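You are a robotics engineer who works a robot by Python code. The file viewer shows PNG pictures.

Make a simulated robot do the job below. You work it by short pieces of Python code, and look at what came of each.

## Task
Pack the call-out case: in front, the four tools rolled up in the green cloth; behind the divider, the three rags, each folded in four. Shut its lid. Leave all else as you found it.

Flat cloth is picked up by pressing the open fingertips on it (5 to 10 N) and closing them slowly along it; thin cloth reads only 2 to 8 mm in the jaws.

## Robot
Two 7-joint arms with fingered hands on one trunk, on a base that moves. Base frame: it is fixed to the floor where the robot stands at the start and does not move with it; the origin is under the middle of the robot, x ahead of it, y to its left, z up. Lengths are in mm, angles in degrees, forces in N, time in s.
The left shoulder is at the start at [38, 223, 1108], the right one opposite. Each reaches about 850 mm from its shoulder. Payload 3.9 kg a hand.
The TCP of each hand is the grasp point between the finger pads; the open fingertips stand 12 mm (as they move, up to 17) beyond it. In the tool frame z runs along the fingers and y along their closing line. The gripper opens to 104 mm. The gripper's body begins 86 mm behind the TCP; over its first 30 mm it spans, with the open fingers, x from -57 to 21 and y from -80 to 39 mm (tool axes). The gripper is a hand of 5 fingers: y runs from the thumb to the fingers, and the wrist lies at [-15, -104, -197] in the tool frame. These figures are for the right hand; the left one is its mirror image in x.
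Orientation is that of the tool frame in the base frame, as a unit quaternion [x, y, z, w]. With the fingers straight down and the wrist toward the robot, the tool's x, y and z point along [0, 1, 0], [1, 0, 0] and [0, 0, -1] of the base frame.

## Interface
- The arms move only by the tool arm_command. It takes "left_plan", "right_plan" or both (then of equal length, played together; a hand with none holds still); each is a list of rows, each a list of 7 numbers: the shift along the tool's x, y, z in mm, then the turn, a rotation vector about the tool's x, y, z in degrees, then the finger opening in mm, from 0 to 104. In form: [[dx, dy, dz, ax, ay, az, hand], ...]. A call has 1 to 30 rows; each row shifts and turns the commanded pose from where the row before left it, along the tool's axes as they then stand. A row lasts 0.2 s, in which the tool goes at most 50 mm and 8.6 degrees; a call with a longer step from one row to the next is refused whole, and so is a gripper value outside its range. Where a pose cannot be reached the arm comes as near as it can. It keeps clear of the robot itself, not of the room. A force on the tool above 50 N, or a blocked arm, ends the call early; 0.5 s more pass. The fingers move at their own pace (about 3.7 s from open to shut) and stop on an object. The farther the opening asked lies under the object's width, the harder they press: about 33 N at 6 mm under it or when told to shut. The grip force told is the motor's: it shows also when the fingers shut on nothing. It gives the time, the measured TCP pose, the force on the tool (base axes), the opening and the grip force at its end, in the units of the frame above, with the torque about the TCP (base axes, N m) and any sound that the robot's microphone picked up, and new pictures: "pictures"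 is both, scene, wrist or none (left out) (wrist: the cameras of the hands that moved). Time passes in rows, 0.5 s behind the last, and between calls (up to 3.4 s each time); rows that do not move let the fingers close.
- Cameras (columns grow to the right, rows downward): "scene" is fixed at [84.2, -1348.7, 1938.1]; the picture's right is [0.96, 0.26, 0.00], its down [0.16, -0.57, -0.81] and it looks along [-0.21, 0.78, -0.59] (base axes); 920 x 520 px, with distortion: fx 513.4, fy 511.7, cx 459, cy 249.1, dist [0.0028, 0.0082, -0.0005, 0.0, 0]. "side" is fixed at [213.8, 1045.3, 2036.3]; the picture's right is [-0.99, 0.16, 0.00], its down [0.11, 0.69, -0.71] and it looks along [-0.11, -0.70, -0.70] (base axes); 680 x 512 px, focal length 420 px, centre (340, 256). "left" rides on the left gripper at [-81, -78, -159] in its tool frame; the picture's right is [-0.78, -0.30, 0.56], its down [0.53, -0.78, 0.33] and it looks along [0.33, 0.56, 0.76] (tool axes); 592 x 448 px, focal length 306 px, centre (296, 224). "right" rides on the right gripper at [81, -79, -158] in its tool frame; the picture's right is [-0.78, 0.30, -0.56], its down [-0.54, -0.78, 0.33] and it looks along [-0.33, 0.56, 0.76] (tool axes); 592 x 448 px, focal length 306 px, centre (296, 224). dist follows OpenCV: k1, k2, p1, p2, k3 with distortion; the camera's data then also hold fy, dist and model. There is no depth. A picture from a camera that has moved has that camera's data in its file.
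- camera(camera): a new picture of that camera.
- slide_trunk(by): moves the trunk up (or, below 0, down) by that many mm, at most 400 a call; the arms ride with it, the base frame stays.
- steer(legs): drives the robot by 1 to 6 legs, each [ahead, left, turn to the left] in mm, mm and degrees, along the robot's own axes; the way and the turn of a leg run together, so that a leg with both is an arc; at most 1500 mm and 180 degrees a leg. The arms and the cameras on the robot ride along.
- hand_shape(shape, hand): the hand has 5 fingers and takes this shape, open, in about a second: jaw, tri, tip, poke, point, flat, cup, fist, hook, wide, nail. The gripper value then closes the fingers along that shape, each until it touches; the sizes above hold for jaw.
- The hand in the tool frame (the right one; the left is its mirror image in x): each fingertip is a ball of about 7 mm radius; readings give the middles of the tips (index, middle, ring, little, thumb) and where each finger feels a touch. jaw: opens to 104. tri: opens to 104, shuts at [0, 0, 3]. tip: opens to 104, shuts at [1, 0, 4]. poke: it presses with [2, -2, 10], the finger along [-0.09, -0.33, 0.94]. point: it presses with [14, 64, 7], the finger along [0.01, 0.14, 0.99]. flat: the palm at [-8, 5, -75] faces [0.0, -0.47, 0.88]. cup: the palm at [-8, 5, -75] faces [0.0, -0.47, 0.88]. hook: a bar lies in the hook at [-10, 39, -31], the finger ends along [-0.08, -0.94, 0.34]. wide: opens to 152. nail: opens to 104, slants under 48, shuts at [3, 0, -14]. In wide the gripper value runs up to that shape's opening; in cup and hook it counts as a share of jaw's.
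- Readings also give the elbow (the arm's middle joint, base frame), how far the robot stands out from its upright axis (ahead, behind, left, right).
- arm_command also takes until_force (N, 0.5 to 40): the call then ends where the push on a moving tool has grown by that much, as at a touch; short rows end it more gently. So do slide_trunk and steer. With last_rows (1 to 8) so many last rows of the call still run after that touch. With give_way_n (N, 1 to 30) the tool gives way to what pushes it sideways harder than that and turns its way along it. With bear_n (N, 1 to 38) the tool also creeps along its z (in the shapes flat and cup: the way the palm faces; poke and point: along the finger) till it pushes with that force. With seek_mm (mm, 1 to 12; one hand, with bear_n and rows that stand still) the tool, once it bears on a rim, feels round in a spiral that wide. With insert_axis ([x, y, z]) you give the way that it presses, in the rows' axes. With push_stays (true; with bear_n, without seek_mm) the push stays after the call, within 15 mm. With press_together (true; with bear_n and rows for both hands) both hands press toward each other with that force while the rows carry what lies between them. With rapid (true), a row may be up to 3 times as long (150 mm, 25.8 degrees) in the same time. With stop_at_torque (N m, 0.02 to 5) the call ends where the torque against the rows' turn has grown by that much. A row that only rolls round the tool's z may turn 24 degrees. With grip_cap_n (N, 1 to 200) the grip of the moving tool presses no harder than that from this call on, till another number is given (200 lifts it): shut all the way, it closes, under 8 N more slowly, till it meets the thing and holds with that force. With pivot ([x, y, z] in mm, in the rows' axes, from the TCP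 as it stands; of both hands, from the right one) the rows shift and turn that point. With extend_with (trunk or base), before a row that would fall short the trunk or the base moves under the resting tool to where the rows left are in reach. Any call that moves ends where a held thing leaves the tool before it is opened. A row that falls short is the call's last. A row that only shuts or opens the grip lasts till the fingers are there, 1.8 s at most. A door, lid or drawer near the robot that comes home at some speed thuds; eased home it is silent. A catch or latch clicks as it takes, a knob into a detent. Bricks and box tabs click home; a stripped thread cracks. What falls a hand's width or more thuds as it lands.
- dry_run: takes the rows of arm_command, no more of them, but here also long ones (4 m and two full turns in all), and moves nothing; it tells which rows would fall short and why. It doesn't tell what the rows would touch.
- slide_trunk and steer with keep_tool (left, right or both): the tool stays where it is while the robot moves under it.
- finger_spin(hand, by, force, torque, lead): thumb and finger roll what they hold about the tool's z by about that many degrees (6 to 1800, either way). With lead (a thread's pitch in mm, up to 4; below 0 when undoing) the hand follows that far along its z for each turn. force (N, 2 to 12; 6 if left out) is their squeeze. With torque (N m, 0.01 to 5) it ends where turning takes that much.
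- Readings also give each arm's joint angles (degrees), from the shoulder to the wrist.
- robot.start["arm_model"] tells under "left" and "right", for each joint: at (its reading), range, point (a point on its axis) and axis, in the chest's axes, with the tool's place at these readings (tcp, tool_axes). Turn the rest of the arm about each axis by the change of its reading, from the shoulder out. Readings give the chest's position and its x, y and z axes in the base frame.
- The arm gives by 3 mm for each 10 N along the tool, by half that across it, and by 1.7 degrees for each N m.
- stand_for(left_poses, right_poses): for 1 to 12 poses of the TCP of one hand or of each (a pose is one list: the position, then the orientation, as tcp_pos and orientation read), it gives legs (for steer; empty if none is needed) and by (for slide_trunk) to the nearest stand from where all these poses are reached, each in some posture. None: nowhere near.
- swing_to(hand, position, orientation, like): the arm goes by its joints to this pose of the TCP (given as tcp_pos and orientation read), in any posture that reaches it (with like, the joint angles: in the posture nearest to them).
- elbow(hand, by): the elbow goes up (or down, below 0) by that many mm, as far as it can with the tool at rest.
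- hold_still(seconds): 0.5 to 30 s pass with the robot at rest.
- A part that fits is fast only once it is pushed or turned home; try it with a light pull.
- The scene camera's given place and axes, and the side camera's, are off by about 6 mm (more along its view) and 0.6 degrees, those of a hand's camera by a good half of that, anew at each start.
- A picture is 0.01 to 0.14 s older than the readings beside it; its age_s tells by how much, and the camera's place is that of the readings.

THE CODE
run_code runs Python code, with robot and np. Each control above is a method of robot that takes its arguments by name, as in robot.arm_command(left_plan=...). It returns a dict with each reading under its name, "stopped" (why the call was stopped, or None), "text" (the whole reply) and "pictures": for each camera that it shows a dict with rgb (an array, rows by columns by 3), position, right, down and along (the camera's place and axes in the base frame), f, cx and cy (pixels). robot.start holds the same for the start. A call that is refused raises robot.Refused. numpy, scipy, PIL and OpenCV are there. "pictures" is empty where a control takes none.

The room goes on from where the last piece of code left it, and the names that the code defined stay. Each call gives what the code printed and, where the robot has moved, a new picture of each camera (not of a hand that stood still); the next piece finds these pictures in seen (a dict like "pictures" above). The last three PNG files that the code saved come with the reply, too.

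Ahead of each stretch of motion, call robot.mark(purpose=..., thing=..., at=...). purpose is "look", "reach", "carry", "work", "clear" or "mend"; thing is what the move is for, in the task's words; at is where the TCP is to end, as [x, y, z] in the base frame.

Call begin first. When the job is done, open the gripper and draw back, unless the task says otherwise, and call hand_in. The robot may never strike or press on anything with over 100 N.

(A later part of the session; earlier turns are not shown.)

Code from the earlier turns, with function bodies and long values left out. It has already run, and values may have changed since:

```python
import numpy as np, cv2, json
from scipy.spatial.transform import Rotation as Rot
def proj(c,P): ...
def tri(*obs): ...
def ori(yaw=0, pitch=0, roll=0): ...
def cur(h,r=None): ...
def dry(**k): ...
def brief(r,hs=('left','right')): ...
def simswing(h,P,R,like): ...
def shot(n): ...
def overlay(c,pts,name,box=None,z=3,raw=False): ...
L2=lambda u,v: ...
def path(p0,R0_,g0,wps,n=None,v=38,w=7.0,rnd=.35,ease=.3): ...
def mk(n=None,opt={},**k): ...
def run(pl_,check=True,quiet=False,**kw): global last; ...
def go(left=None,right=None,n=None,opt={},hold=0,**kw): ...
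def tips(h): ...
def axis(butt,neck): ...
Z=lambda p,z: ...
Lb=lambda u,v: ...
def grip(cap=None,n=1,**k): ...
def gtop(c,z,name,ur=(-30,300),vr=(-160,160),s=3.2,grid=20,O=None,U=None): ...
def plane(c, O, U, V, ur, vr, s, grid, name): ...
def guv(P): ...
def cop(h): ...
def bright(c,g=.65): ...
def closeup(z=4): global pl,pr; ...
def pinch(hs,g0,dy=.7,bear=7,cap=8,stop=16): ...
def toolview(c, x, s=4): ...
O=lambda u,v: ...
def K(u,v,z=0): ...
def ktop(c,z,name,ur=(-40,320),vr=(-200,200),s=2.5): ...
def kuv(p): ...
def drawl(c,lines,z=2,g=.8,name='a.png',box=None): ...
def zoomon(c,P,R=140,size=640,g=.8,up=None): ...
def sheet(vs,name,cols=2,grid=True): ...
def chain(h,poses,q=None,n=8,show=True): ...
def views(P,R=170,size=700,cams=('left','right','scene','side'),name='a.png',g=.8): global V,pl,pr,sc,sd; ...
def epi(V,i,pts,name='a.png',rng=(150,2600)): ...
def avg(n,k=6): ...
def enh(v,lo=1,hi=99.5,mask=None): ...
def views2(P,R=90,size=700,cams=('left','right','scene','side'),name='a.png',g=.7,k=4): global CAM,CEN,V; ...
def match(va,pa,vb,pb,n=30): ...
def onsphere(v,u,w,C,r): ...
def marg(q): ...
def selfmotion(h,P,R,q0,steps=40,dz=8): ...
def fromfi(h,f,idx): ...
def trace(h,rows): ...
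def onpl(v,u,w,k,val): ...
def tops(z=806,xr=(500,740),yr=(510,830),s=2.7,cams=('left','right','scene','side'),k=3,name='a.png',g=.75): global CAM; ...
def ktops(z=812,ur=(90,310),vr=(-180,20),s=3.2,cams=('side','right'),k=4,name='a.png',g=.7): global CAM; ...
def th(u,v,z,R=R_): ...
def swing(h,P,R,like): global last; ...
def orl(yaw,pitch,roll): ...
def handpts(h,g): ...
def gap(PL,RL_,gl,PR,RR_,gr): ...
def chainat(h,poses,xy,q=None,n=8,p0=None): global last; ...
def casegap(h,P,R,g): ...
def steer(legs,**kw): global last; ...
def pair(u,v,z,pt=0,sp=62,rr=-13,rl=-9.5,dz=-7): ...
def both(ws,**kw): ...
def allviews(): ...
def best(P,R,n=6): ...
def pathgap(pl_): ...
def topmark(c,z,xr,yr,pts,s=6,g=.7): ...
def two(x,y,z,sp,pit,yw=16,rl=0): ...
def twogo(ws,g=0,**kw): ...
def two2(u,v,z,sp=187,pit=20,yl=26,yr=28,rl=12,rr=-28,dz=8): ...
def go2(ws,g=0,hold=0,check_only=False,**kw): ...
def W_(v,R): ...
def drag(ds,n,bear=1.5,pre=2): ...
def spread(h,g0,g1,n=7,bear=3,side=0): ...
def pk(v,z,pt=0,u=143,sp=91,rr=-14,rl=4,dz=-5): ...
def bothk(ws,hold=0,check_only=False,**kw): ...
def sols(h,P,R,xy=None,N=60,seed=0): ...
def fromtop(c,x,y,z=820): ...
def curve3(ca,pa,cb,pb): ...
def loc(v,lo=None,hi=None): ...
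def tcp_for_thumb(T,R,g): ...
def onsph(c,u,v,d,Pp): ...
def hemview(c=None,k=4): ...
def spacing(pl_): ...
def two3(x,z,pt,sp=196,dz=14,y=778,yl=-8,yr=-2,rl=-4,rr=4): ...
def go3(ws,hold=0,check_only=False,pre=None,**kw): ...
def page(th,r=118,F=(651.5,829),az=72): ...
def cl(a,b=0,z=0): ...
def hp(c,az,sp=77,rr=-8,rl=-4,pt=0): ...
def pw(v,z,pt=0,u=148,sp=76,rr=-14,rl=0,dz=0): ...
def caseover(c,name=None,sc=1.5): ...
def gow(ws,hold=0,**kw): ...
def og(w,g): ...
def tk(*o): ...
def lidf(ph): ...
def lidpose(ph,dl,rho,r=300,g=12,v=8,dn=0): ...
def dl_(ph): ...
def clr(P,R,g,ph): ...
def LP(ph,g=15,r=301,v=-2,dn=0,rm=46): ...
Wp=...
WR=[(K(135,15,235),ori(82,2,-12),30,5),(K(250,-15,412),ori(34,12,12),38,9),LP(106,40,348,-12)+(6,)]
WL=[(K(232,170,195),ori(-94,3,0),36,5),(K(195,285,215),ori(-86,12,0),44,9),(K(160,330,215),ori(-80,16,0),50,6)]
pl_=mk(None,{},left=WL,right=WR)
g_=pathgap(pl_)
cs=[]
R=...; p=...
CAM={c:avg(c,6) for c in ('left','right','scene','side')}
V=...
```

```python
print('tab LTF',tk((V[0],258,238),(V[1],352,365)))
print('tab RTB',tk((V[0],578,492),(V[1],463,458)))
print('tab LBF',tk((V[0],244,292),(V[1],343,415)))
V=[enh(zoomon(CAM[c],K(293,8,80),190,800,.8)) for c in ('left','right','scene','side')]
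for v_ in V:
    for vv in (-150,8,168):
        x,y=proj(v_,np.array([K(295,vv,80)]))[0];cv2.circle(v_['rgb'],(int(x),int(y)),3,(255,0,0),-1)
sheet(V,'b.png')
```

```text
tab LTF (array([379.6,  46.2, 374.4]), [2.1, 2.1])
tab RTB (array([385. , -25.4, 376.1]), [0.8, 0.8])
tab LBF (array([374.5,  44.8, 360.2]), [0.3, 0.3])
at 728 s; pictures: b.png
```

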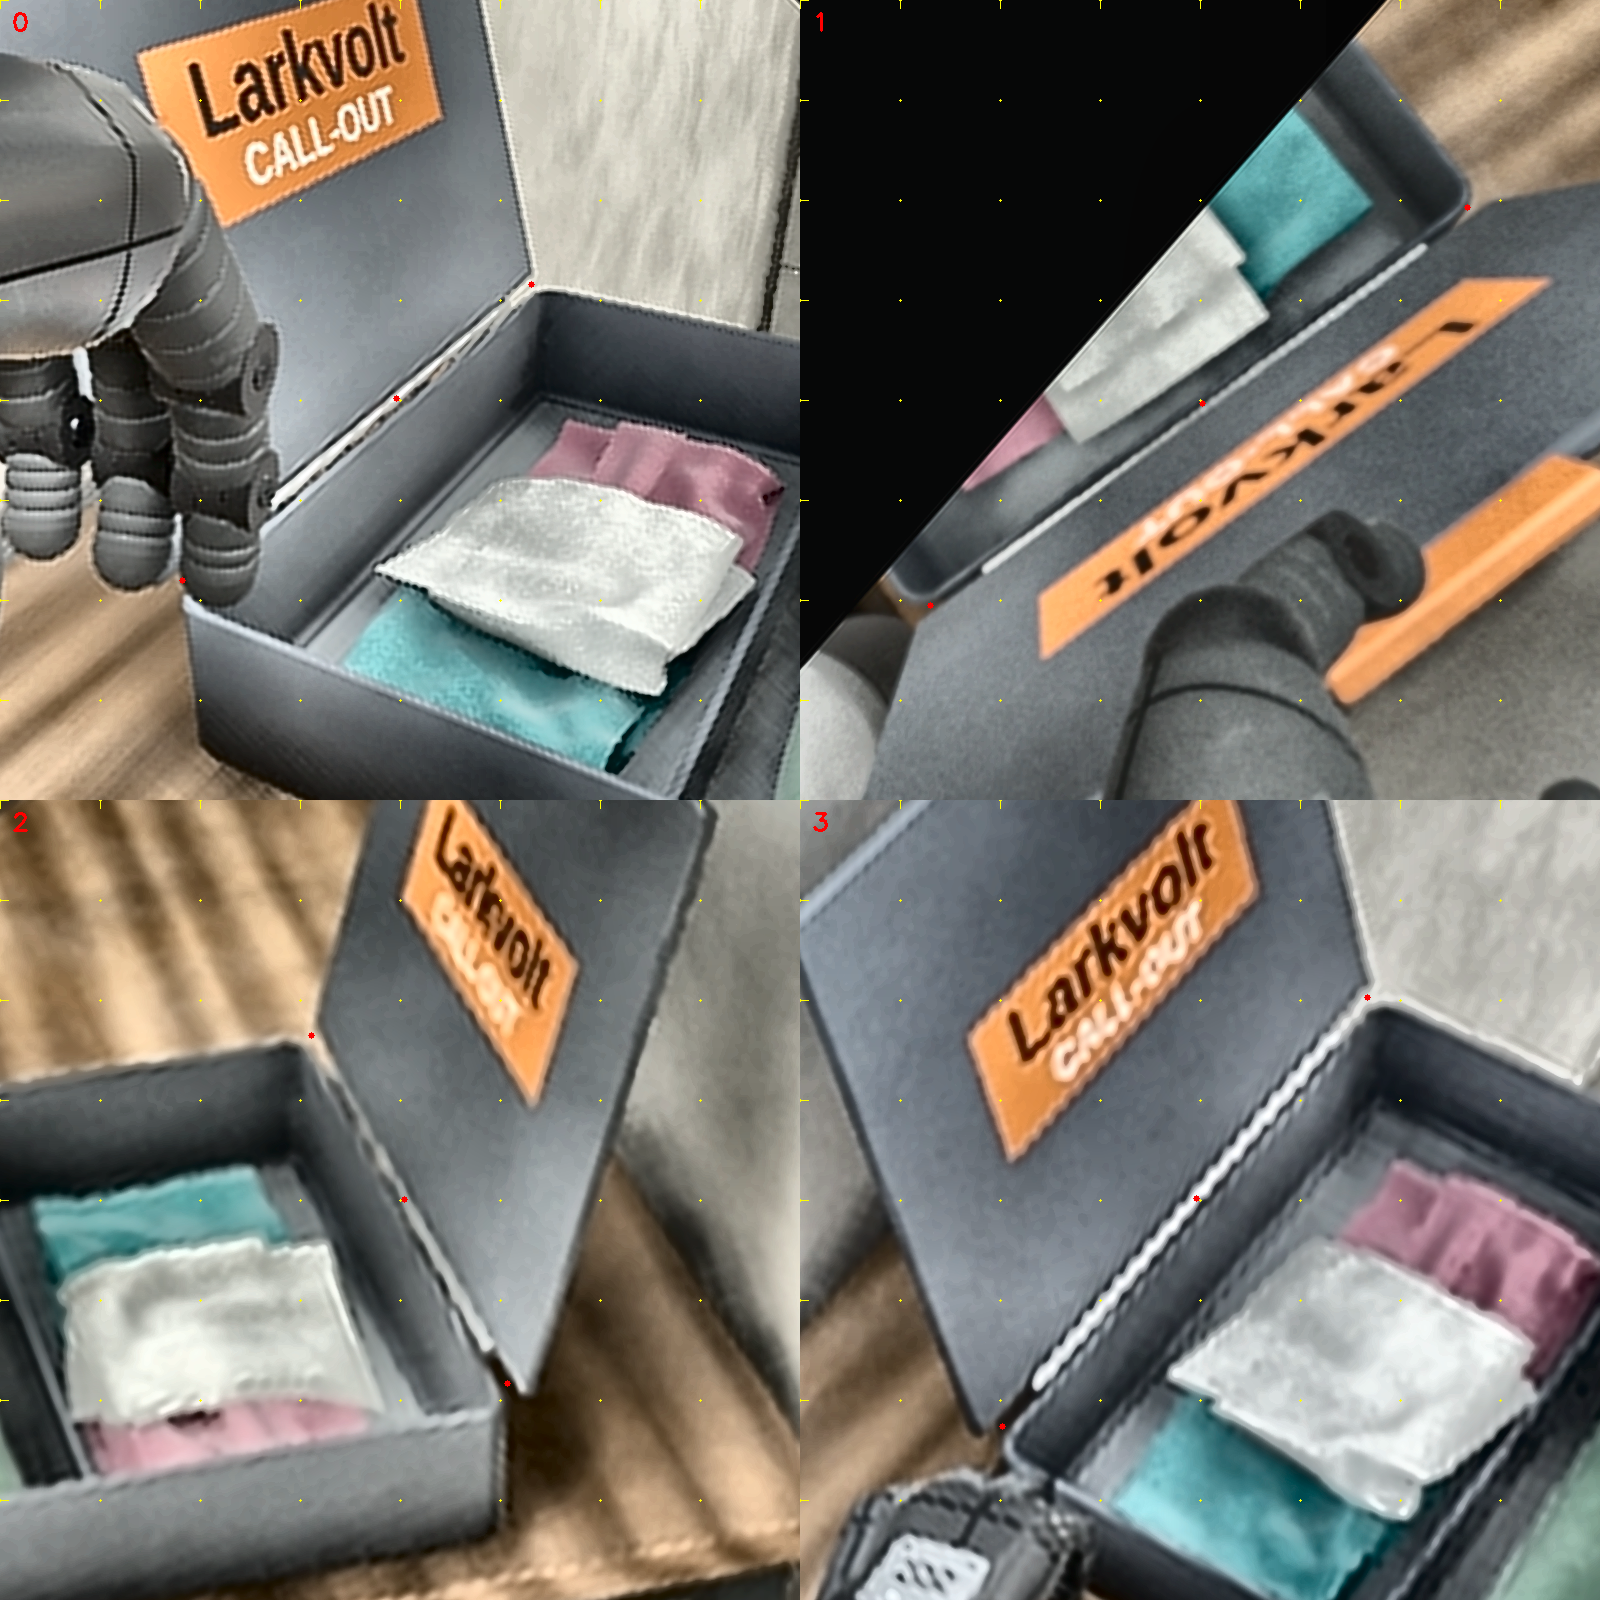

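```python
def LQ(ph,g=15,r=298.5,dn=0,v=-2):return LP(ph,g,r,v,dn,rm=52)
go(right=[LQ(106.4,34,318,v=-6)+(3,),LQ(106.4,24)+(3,),LQ(106.2,15)+(2,)],quiet=True)
robot.mark(purpose='work',thing="the case's lid, shut it",at=LQ(0)[0].round().tolist())
r=go(right=[LQ(ph)+(n,) for ph,n in ((103,2),(98,2),(92,2),(85,2),(78,2))],hold=2)
CAM={c:avg(c,4) for c in ('left','right','scene','side')};P=LQ(78)[0]
V=[enh(zoomon(CAM[c],P,R_,800,.8)) for c,R_ in (('right',70),('left',90),('scene',110),('side',110))];sheet(V,'b.png')
print([ (k,v) for k,v in r.items() if 'touch' in k or 'sound' in k])
```

```text
t 733.2 stopped None
right [ 622.3  171.7 1171.2] z [0.09, 0.74, -0.67] y [0.99, -0.0, 0.13] F [-1.1, 0.1, -0.5] w 15.2 gf 0.1 q [92.0, 50.0, -86.0, 106.0, 75.0, -34.0, 75.0]
   right joints allow a turn about the tool's z of [160.0, -10.0]
   left_mean force [-0.16, -0.68, -0.08]
   right_mean force [-1.08, -0.05, -0.3]
   right_touch [None, None, None, None, [0.3, -8.6, 2.3]]
[('right_touch', [None, None, None, None, [0.3, -8.6, 2.3]])]
at 733 s; pictures: scene, right, side, b.png
```

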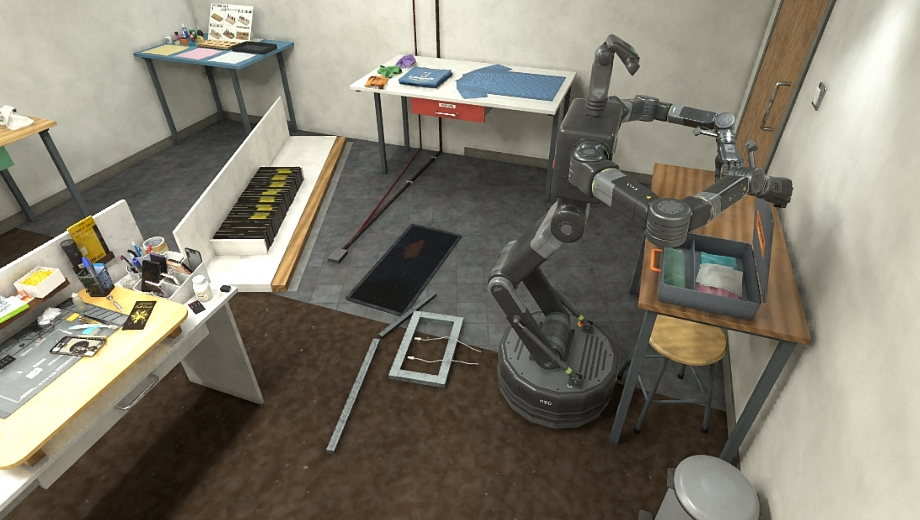

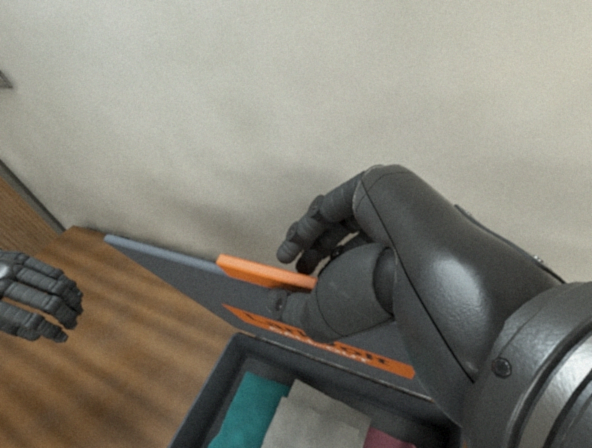

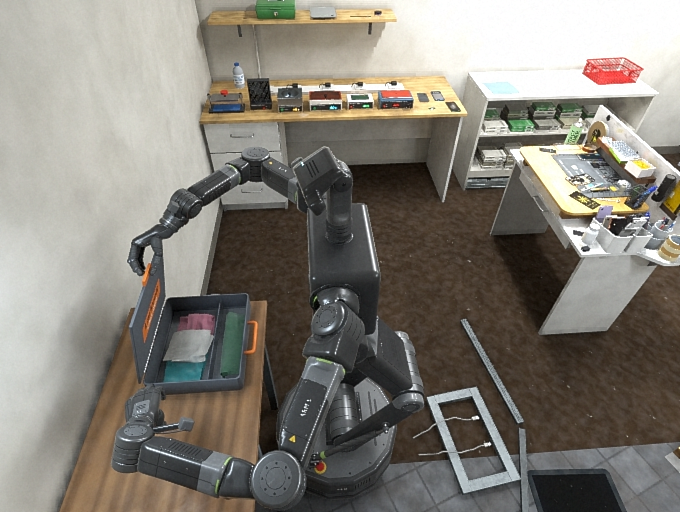

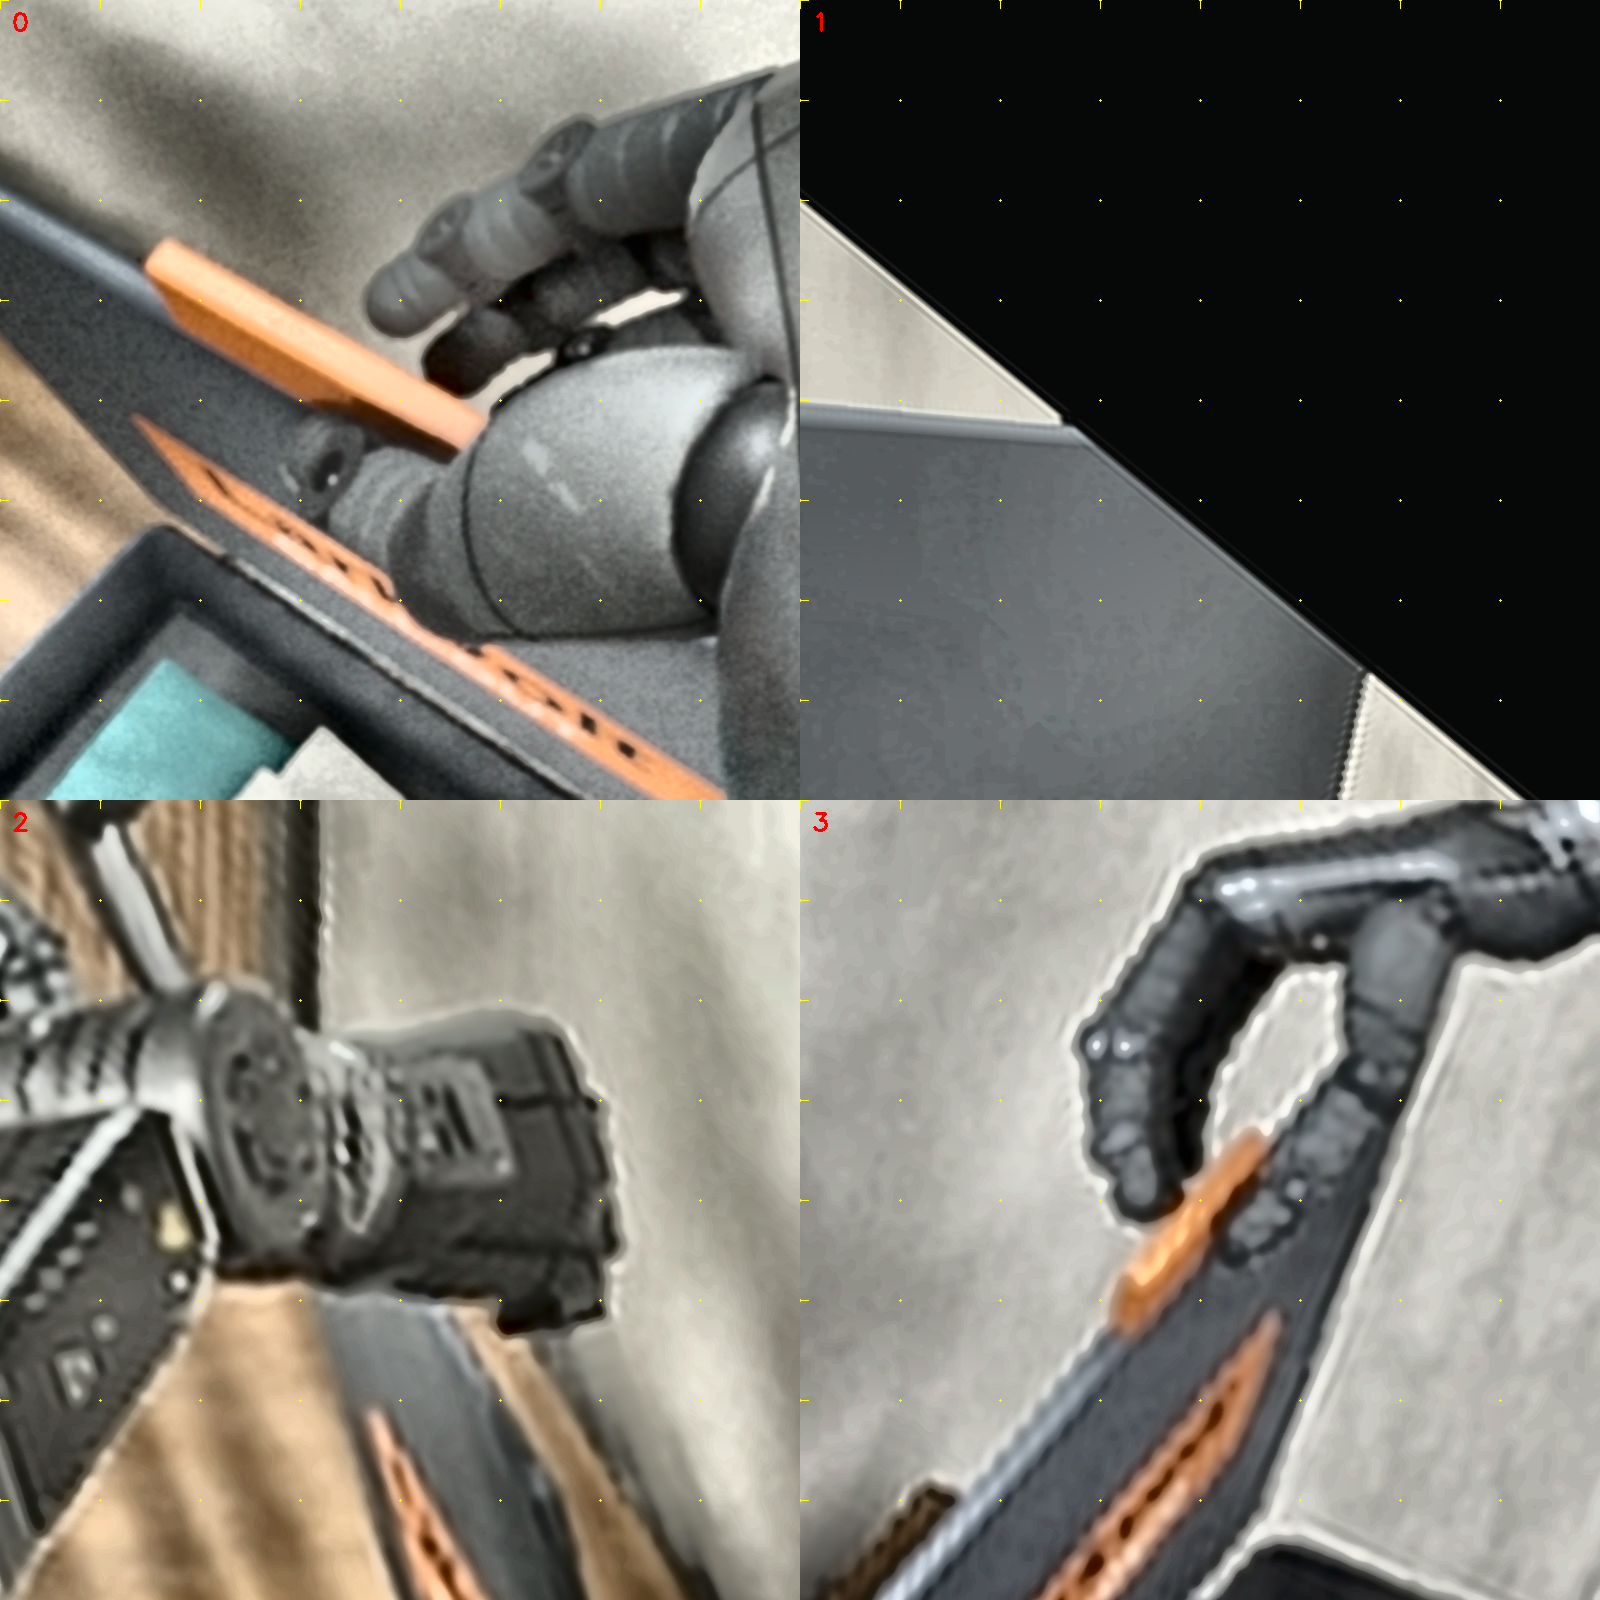

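```python
P,e=tri((V[0],158,252),(V[3],320,497));k=kuv(P);print(k,e,np.hypot(k[0]-295,k[2]-80),np.degrees(np.arctan2(k[2]-80,295-k[0])))
T_=np.array([kuv(t) for t in tips('right')]);print(T_,np.hypot(T_[:,0]-295,T_[:,2]-80).round(1))
Wp=[LQ(ph)+(2,) for ph in (70,62,54,46,39,32,25,18,12)]
pl_=mk(None,{},right=Wp);print(robot.dry_run(right_plan=pl_['right'])['text'])
chain('right',[w[:2] for w in Wp]+[LQ(0)[:2]])
```

```text
[229.2  47.4 379.7] [0.8, 0.8] 306.8382798804608 77.61701883888185
[[247.    3.5 374.2]
 [250.2  -7.9 362.9]
 [252.8 -22.1 352.6]
 [256.3 -40.9 350.1]
 [217.7  -4.  367.5]] [298.1 286.4 275.8 272.9 297.7]
every row is in reach
right fingertips at the last pose, as now bent (base frame): [[400.0, 202.0, 954.0], [413.0, 190.0, 951.0], [423.0, 176.0, 950.0], [428.0, 158.0, 956.0], [390.0, 188.0, 927.0]]
right [ 583.  175. 1160.] q [87.0, 55.0, -85.0, 115.0, 66.0, -26.0, 77.0] err 0.2 elbow [ 274. -228. 1234.] wrist [ 464.    7. 1248.]
right [ 545.  178. 1144.] q [80.0, 59.0, -82.0, 123.0, 51.0, -24.0, 83.0] err 0.2 elbow [ 252. -241. 1214.] wrist [ 424.    8. 1224.]
right [ 510.  181. 1121.] q [70.0, 63.0, -78.0, 130.0, 35.0, -23.0, 88.0] err 0.2 elbow [ 229. -249. 1191.] wrist [ 388.    8. 1195.]
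right [ 479.  183. 1095.] q [58.0, 65.0, -73.0, 135.0, 18.0, -22.0, 91.0] err 0.2 elbow [ 205. -254. 1165.] wrist [ 355.    9. 1162.]
right [ 455.  185. 1068.] q [44.0, 65.0, -67.0, 138.0, 3.0, -20.0, 93.0] err 0.2 elbow [ 182. -254. 1140.] wrist [ 329.   10. 1129.]
right [ 434.  187. 1038.] q [25.0, 64.0, -57.0, 138.0, -18.0, -17.0, 96.0] err 0.3 elbow [ 146. -247. 1102.] wrist [ 303.   12. 1088.]
right [ 416.  188. 1007.] q [4.0, 57.0, -44.0, 135.0, -37.0, -10.0, 97.0] err 0.3 elbow [  96. -226. 1058.] wrist [ 281.   14. 1043.]
right [403. 189. 973.] q [-15.0, 45.0, -28.0, 130.0, -48.0, 5.0, 91.0] err 0.0 elbow [  30. -176. 1009.] wrist [265.  15. 996.]
right [395. 190. 943.] q [-23.0, 33.0, -20.0, 124.0, -50.0, 19.0, 80.0] err 0.3 elbow [ -15. -120.  981.] wrist [255.  16. 955.]
right [388. 191. 881.] q [-26.0, 18.0, -12.0, 107.0, -46.0, 43.0, 56.0] err 0.0 elbow [-37. -41. 954.] wrist [249.  16. 870.]
at 733 s; pictures: scene, side
```

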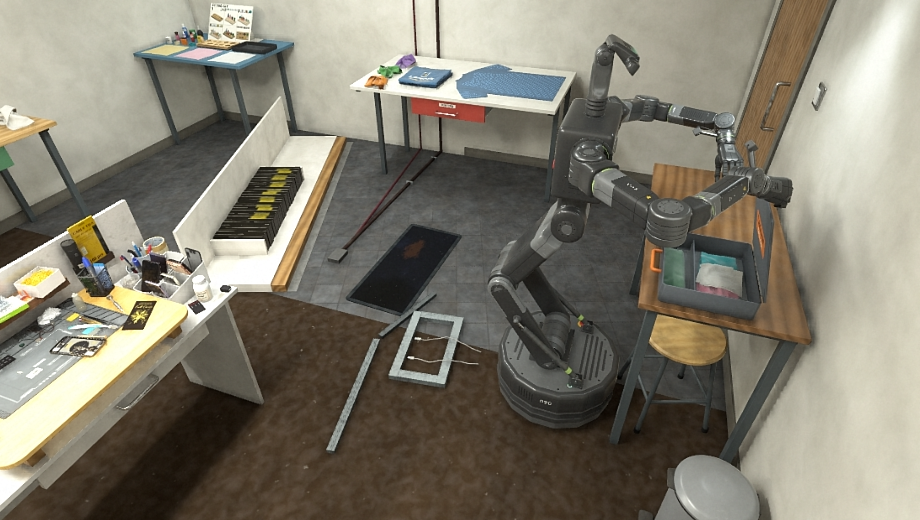

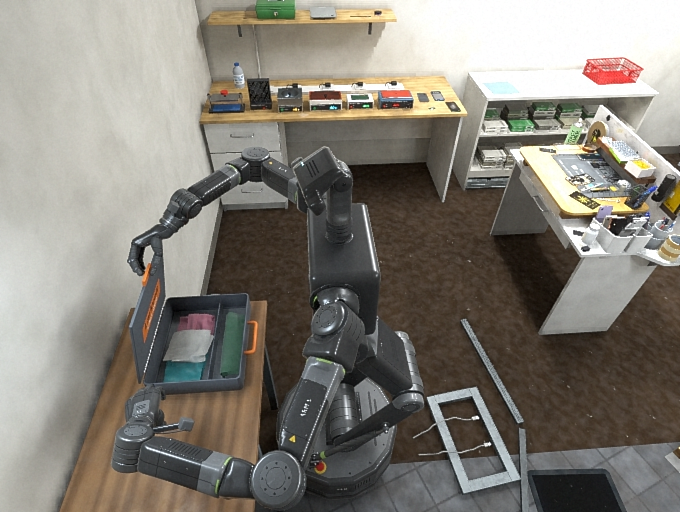

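```python
Wp=[LQ(ph,r=rr_)+(2,) for ph,rr_ in ((70,296),(62,295),(54,295),(46,295),(39,295),(32,295),(25,295),(18,296),(12,297))]
r=go(right=Wp,hold=2)
CAM={c:avg(c,4) for c in ('left','right','scene','side')};P=LQ(12)[0]
V=[enh(zoomon(CAM[c],P,R_,800,.8)) for c,R_ in (('right',70),('left',90),('scene',110),('side',110))];sheet(V,'b.png')
T_=np.array([kuv(t) for t in tips('right')]);print(T_,np.hypot(T_[:,0]-295,T_[:,2]-80).round(1))
```

```text
t 738.6 stopped None
right [397.1 190.1 942.5] z [0.52, 0.68, -0.52] y [0.46, 0.29, 0.84] F [-1.3, -0.3, -1.6] w 15.6 gf 0.0 q [-23.0, 32.0, -19.0, 123.0, -51.0, 20.0, 81.0]
   right joints allow a turn about the tool's z of [100.0, -220.0]
   left_mean force [-0.09, -0.58, -0.14]
   right_mean force [-0.89, -0.1, -1.73]
   right_touch [None, None, None, None, [0.3, -17.4, -24.0]]
[[ 11.5   7.3 153.2]
 [ 24.1  -3.  151.6]
 [ 35.8 -16.3 150.7]
 [ 42.3 -33.7 156. ]
 [  1.6  -7.3 127.8]] [292.8 280.2 268.7 263.9 297.3]
at 739 s; pictures: scene, right, side, b.png
```

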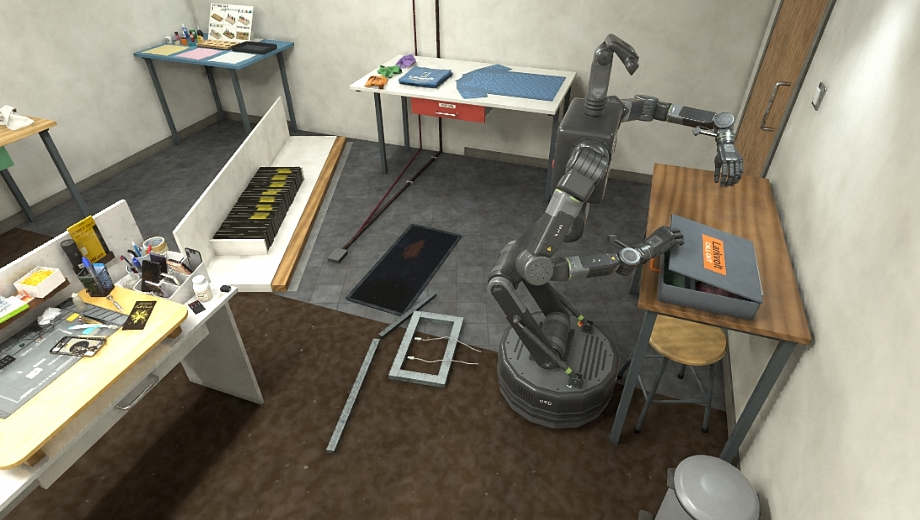

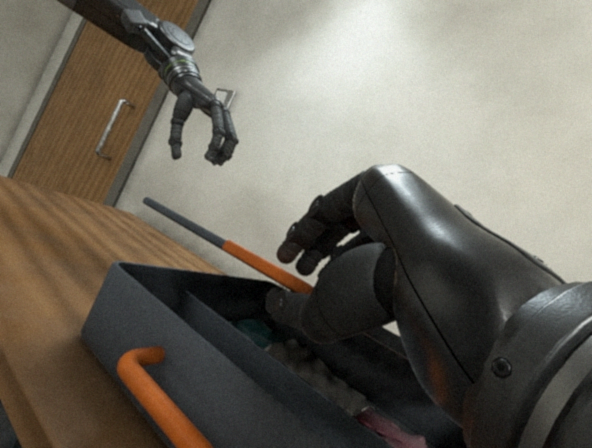

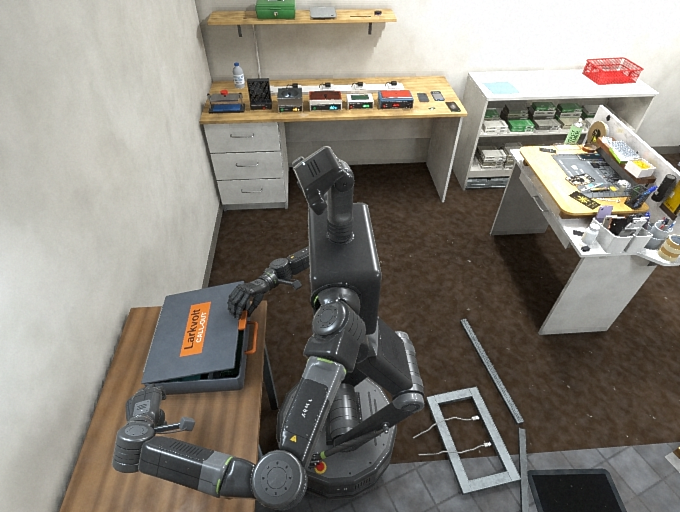

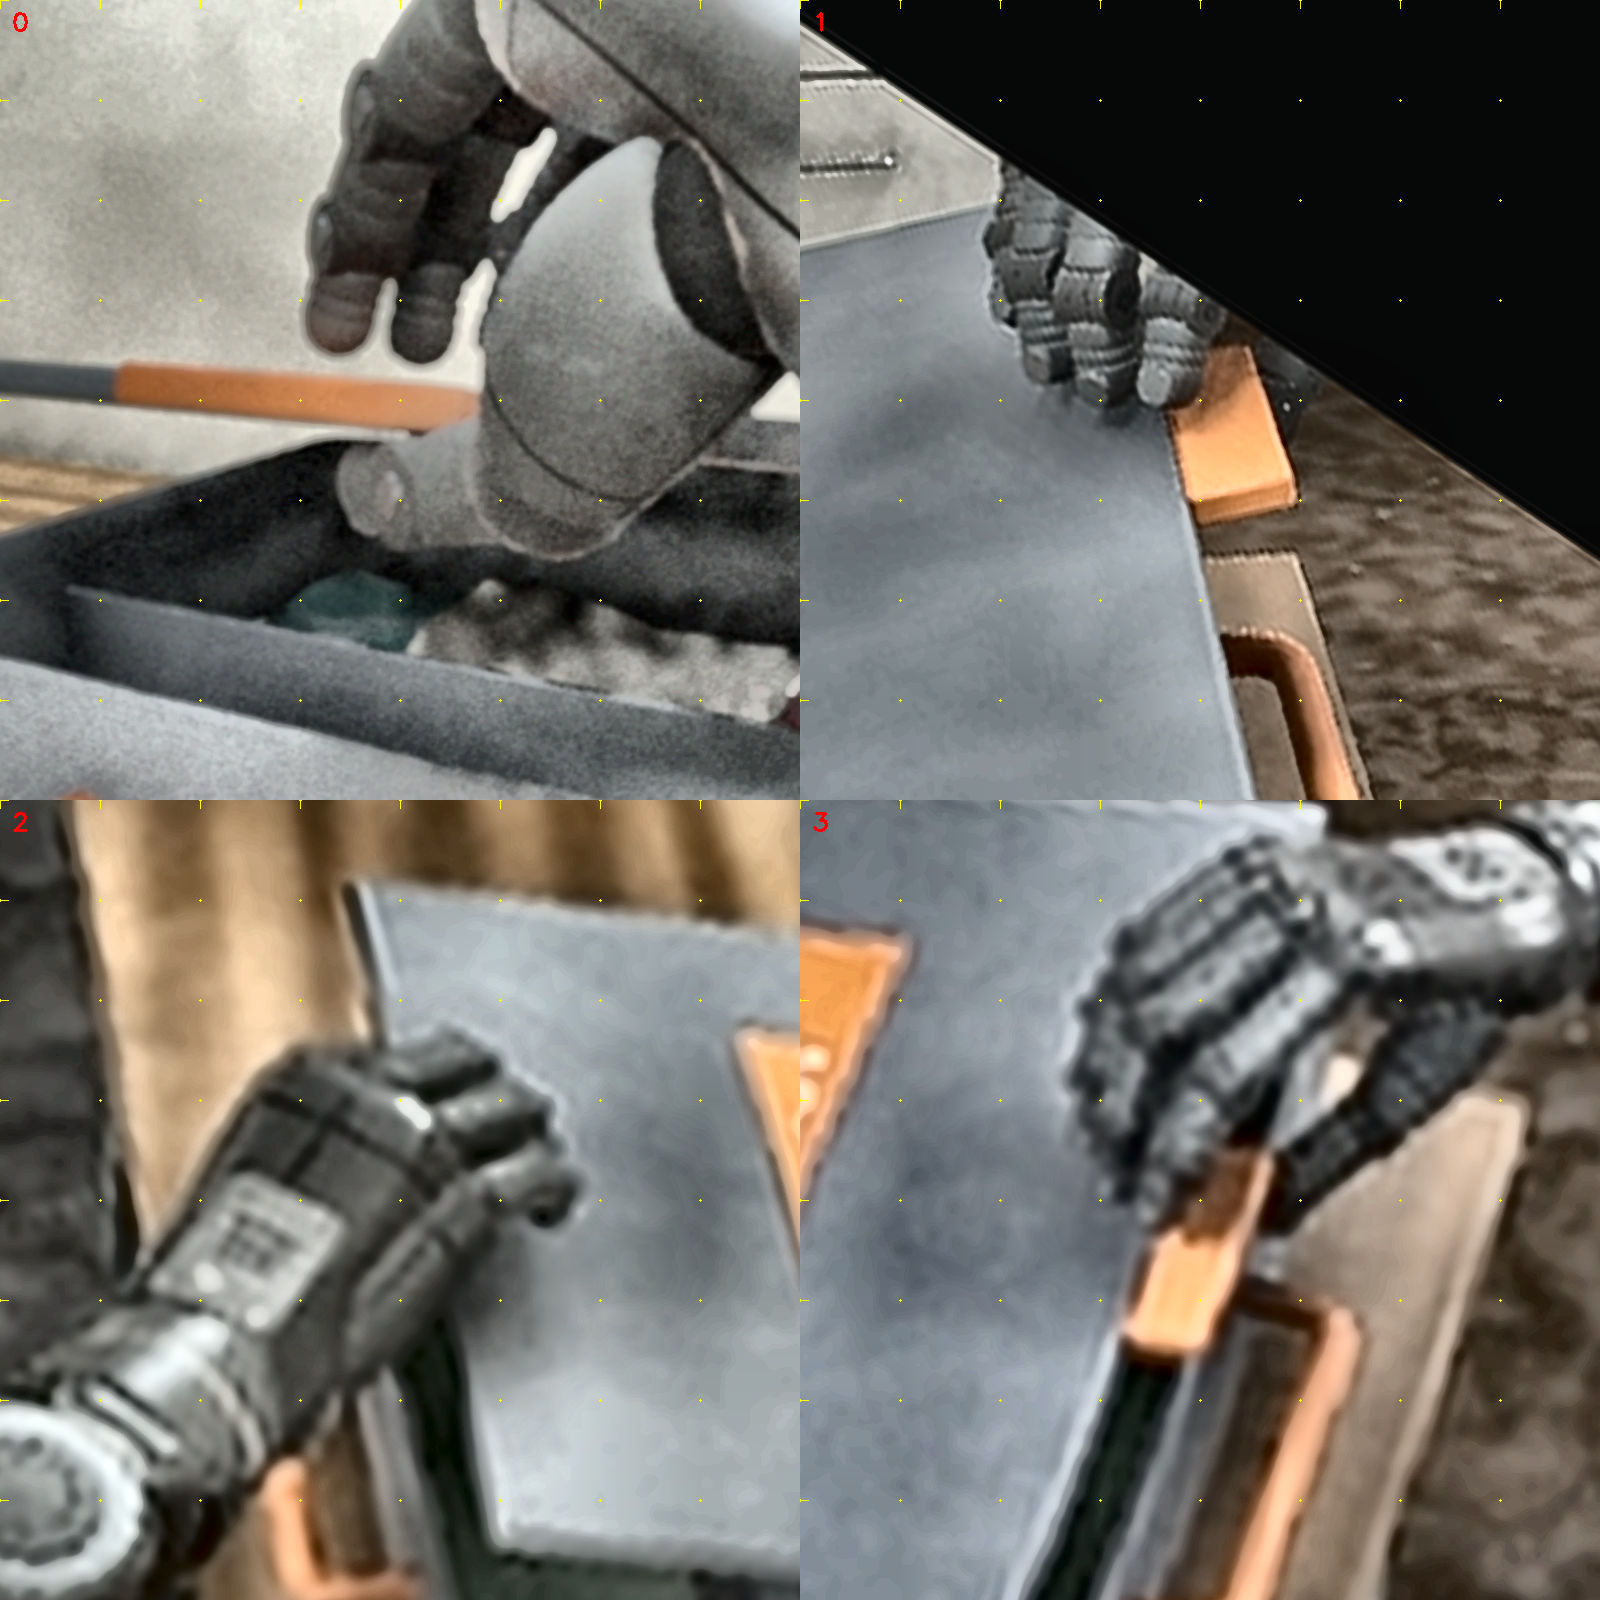

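```python
go(right=[LQ(8,r=300)+(2,),LQ(4,r=302)+(3,)],quiet=True)
r=go(right=[LQ(-1.6,r=302.5)+(8,)],until_force=5)
print(r['text'][:1500])
CAM={c:avg(c,4) for c in ('left','right','scene','side')};P=LQ(0)[0]
V=[enh(zoomon(CAM[c],P,R_,800,.8)) for c,R_ in (('right',70),('left',90),('scene',160),('side',110))];sheet(V,'b.png')
T_=np.array([kuv(t) for t in tips('right')]);print(T_)
```

```text
t 742.1 stopped stopped in row 7 (right hand): the force on the tool changed by as much as was asked; the commanded pose now lies on the row's line, as far along as the tool got
right [384.6 191.5 888.6] z [0.61, 0.67, -0.42] y [0.28, 0.31, 0.91] F [-1.1, 0.9, 3.5] w 15.2 gf 0.0 q [-27.0, 18.0, -12.0, 108.0, -46.0, 42.0, 57.0]
   right joints allow a turn about the tool's z of [80.0, -190.0]
   right_touch [[5.8, 10.3, 6.5], [-12.6, 10.0, 5.4], None, None, None]
clock: 742.1
left_tcp_pos: [575.1, 513.1, 1016.3]
left_orientation: [0.987, 0.085, 0.012, 0.139]
left_wrist_force: [0.0, -0.5, -0.2]
left_moment: [0.04, -0.02, 0.0]
left_gripper_width: 49.2
left_grip_force: 0.0
left_shape: jaw
left_fingertips: [[-6.2, 31.0, 3.8], [10.7, 32.2, 3.8], [28.4, 32.3, 0.1], [42.0, 35.0, -12.1], [-0.5, -32.8, 2.5]]
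left_joint angles: [59.0, 66.0, -59.8, 88.9, 125.2, -64.4, -67.3]
left_elbow: [280.0, 771.0, 1177.0]
right_tcp_pos: [384.6, 191.5, 888.6]
right_orientation: [0.305, 0.785, 0.502, 0.194]
right_wrist_force: [-1.1, 0.9, 3.5]
right_moment: [0.16, -0.01, -0.1]
right_gripper_width: 15.2
right_grip_force: 0.0
right_shape: jaw
right_fingertips: [[5.8, 14.5, 4.7], [-12.6, 15.3, 4.0], [-27.9, 15.4, 0.5], [-42.8, 17.1, -11.6], [0.3, -15.9, 2.7]]
right_touch: [[5.8, 10.3, 6.5], [-12.6, 10.0, 5.4], -, -, -]
right_joint angles: [-26.7, 18.0, -11.7, 108.5, -46.2, 42.4, 57.0]
right_elbow: [-40.0, -43.0, 958.0]
right joints allow a turn about the tool's z of: [80.0, -190.0]
trunk travel left (down, up): [-359.0, 32.0]
robot x, y, heading: [93.0, 268.1, -4.5]
stands out: [520.0, 330.0, 590.0, 380.0]
chest position: [67.4, 271.6, 1244.9]
chest axes: [[0.9971, -0.0761, -0.0039], [0.0761, 0.9971, -0.0013], [0.004, 0.001, 1.0]]
stopped in row 7 (right hand): the force on the tool changed by as much as was asked; the commanded pose now lies on the row's line, as far along as the tool got
[[ -3.3   7.8  99.8]
 [ 11.   -3.7 100.8]
 [ 21.2 -15.6 102.3]
 [ 26.6 -32.9 108.9]
 [ -8.   -7.   73. ]]
at 742 s; pictures: scene, right, side, b.png
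```

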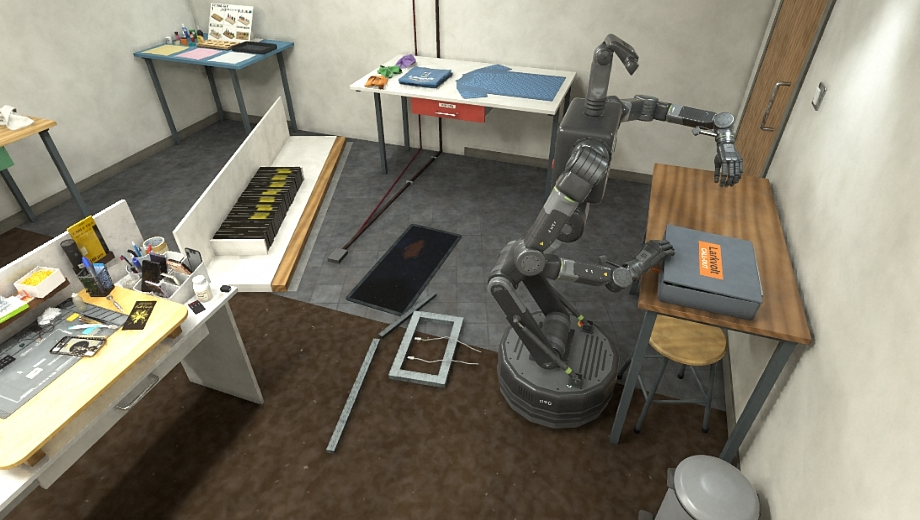

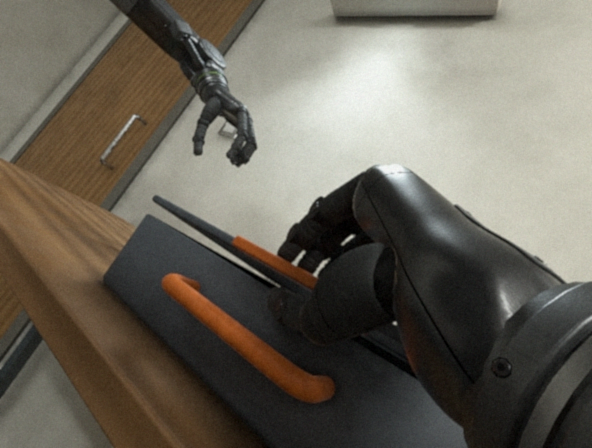

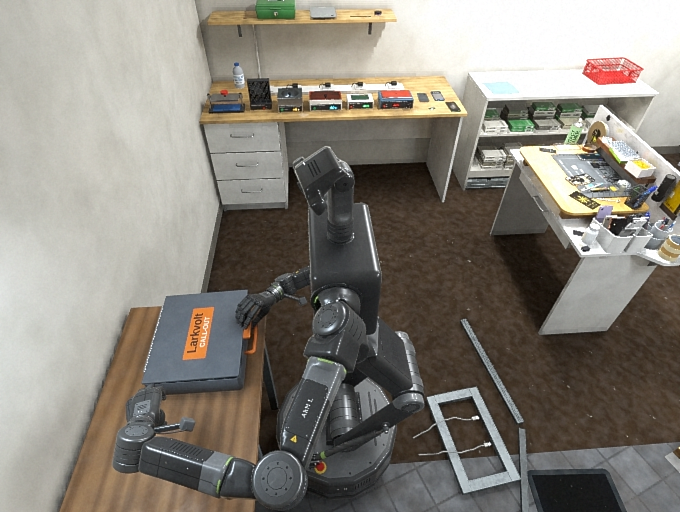

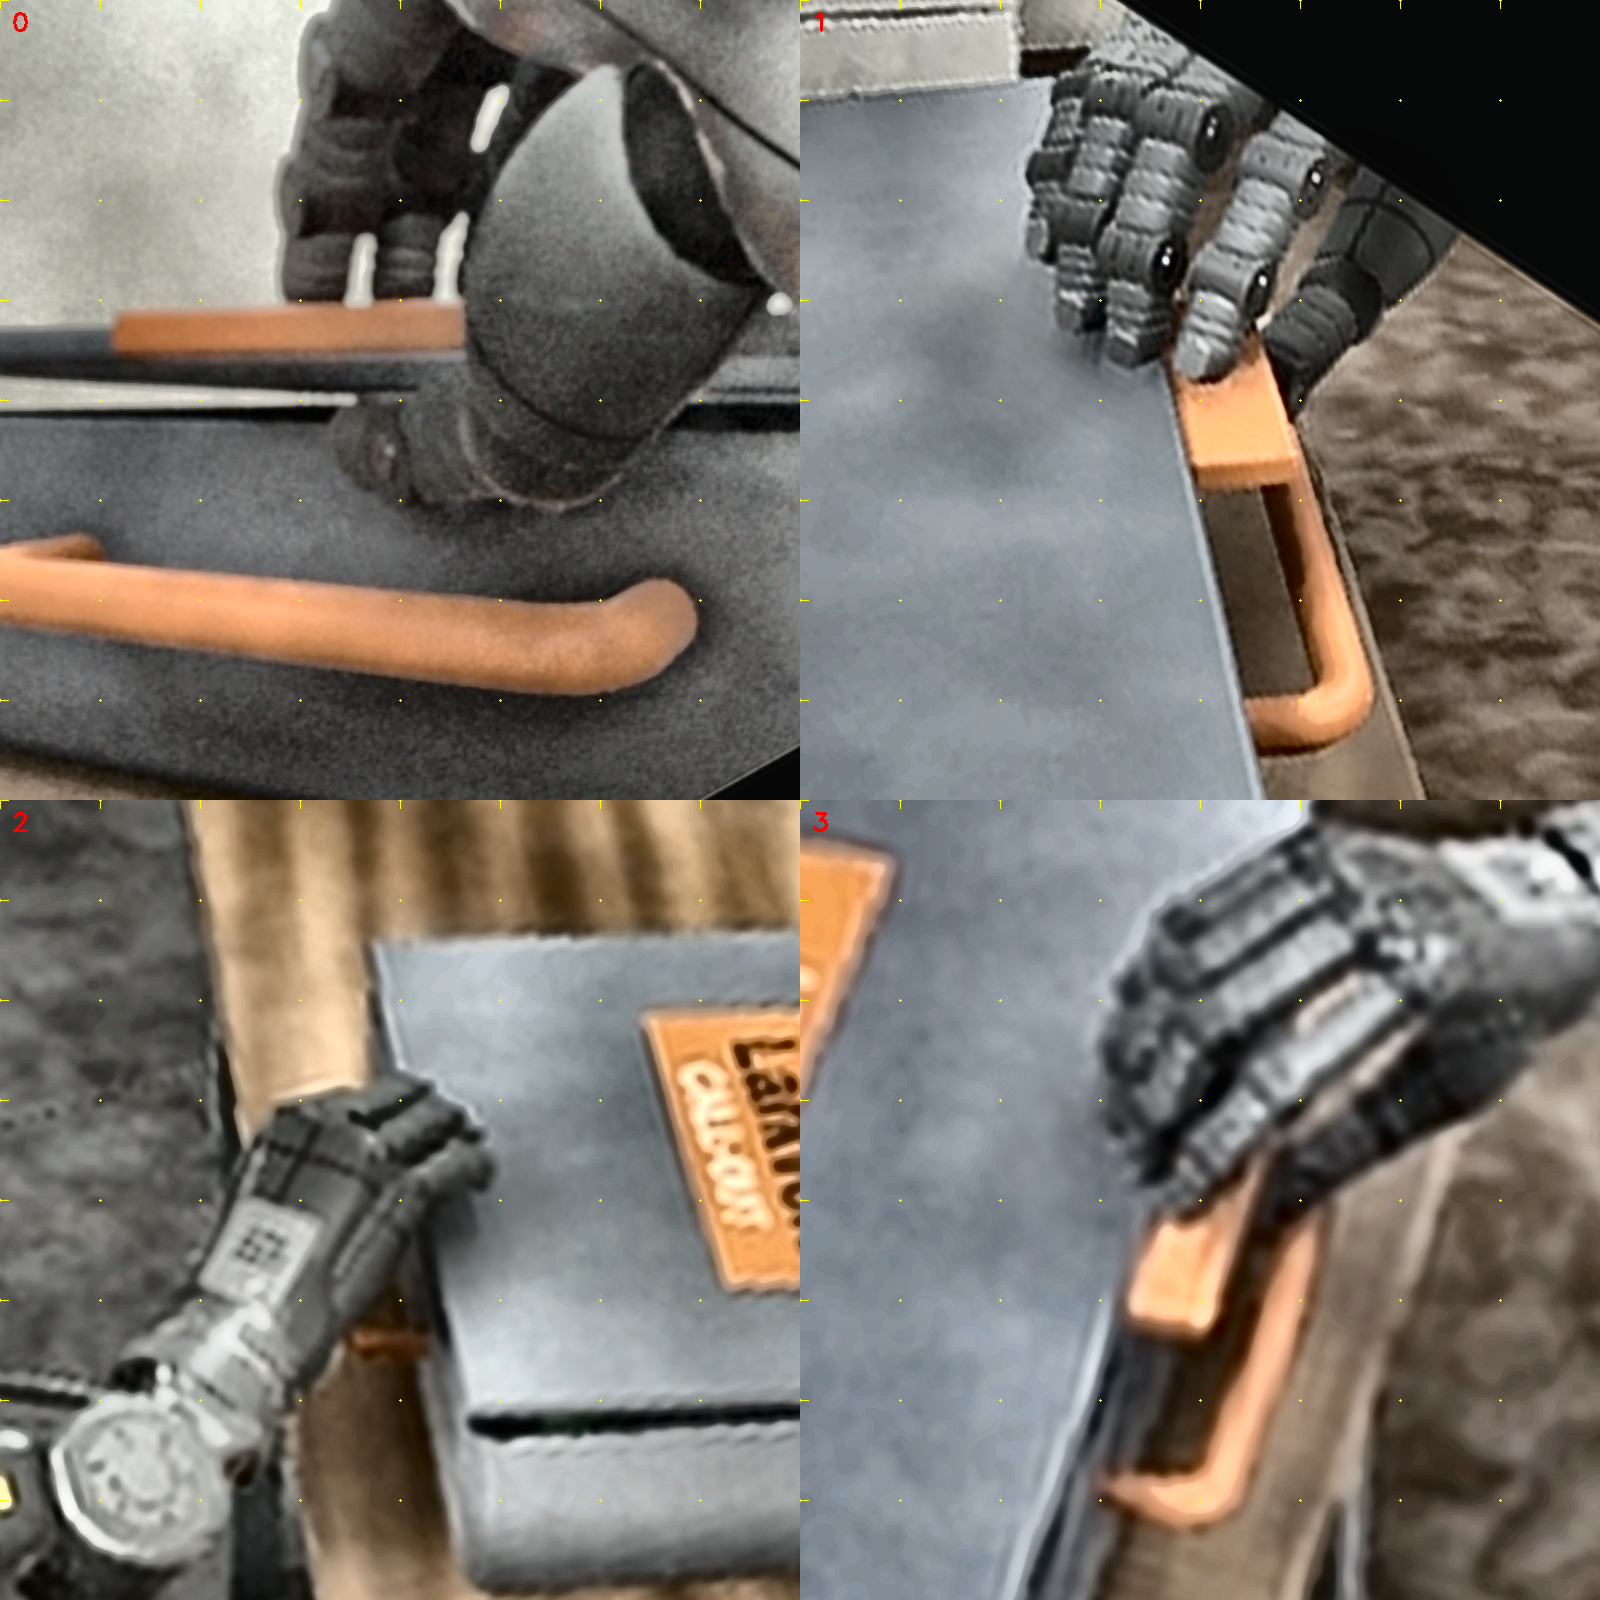

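```python
robot.mark(purpose='work',thing="the case's lid, press it home",at=(cur('right')[0]-[0,0,10]).round().tolist())
p,R=cur('right');R2=R@Rot.from_euler('x',4,degrees=True).as_matrix()
print(R[:,2],R2[:,2],clr(p-[0,0,10],R2,15,0))
r=go(right=[(p-[0,0,18],R2,15,12)],until_force=18)
print([l for l in r['text'].split('\n') if 'sound' in l or 'click' in l or 'heard' in l],[k for k in r if not k.startswith(('left','right'))])
CAM={c:avg(c,4) for c in ('left','right','scene','side')};P=LQ(0)[0]
V=[enh(zoomon(CAM[c],P,R_,800,.8)) for c,R_ in (('right',70),('scene',160))];sheet(V,'b.png')
T_=np.array([kuv(t) for t in tips('right')]);print(T_)
```

```text
[ 0.6  0.7 -0.4] [ 0.6  0.6 -0.5] {'handle': 4, 'bench': 55, 'case': 3, 'lid': -2, 'at': [-11.0, 14.0, 4.0], 'wall': 438}
t 745.2 stopped None
right [383.8 190.4 876.5] z [0.59, 0.66, -0.47] y [0.31, 0.35, 0.88] F [-2.9, -0.9, 16.2] w 16.0 gf 0.0 q [-26.0, 20.0, -13.0, 108.0, -48.0, 40.0, 58.0]
   right joints allow a turn about the tool's z of [80.0, -190.0]
   right_touch [[6.2, 11.2, 6.5], [-12.0, 14.0, 11.6], None, None, None]
   heard click
['heard: click'] ['stopped', 'text', 'clock', 'trunk travel left (down, up)', 'robot x, y, heading', 'stands out', 'chest position', 'chest axes', 'heard', 'pictures']
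[[ -4.9   7.1  89.2]
 [ 10.4  -1.7  88.3]
 [ 20.9 -16.   89.9]
 [ 26.7 -32.9  97.1]
 [ -9.1  -8.9  61.2]]
at 745 s; pictures: scene, right, side, b.png
```

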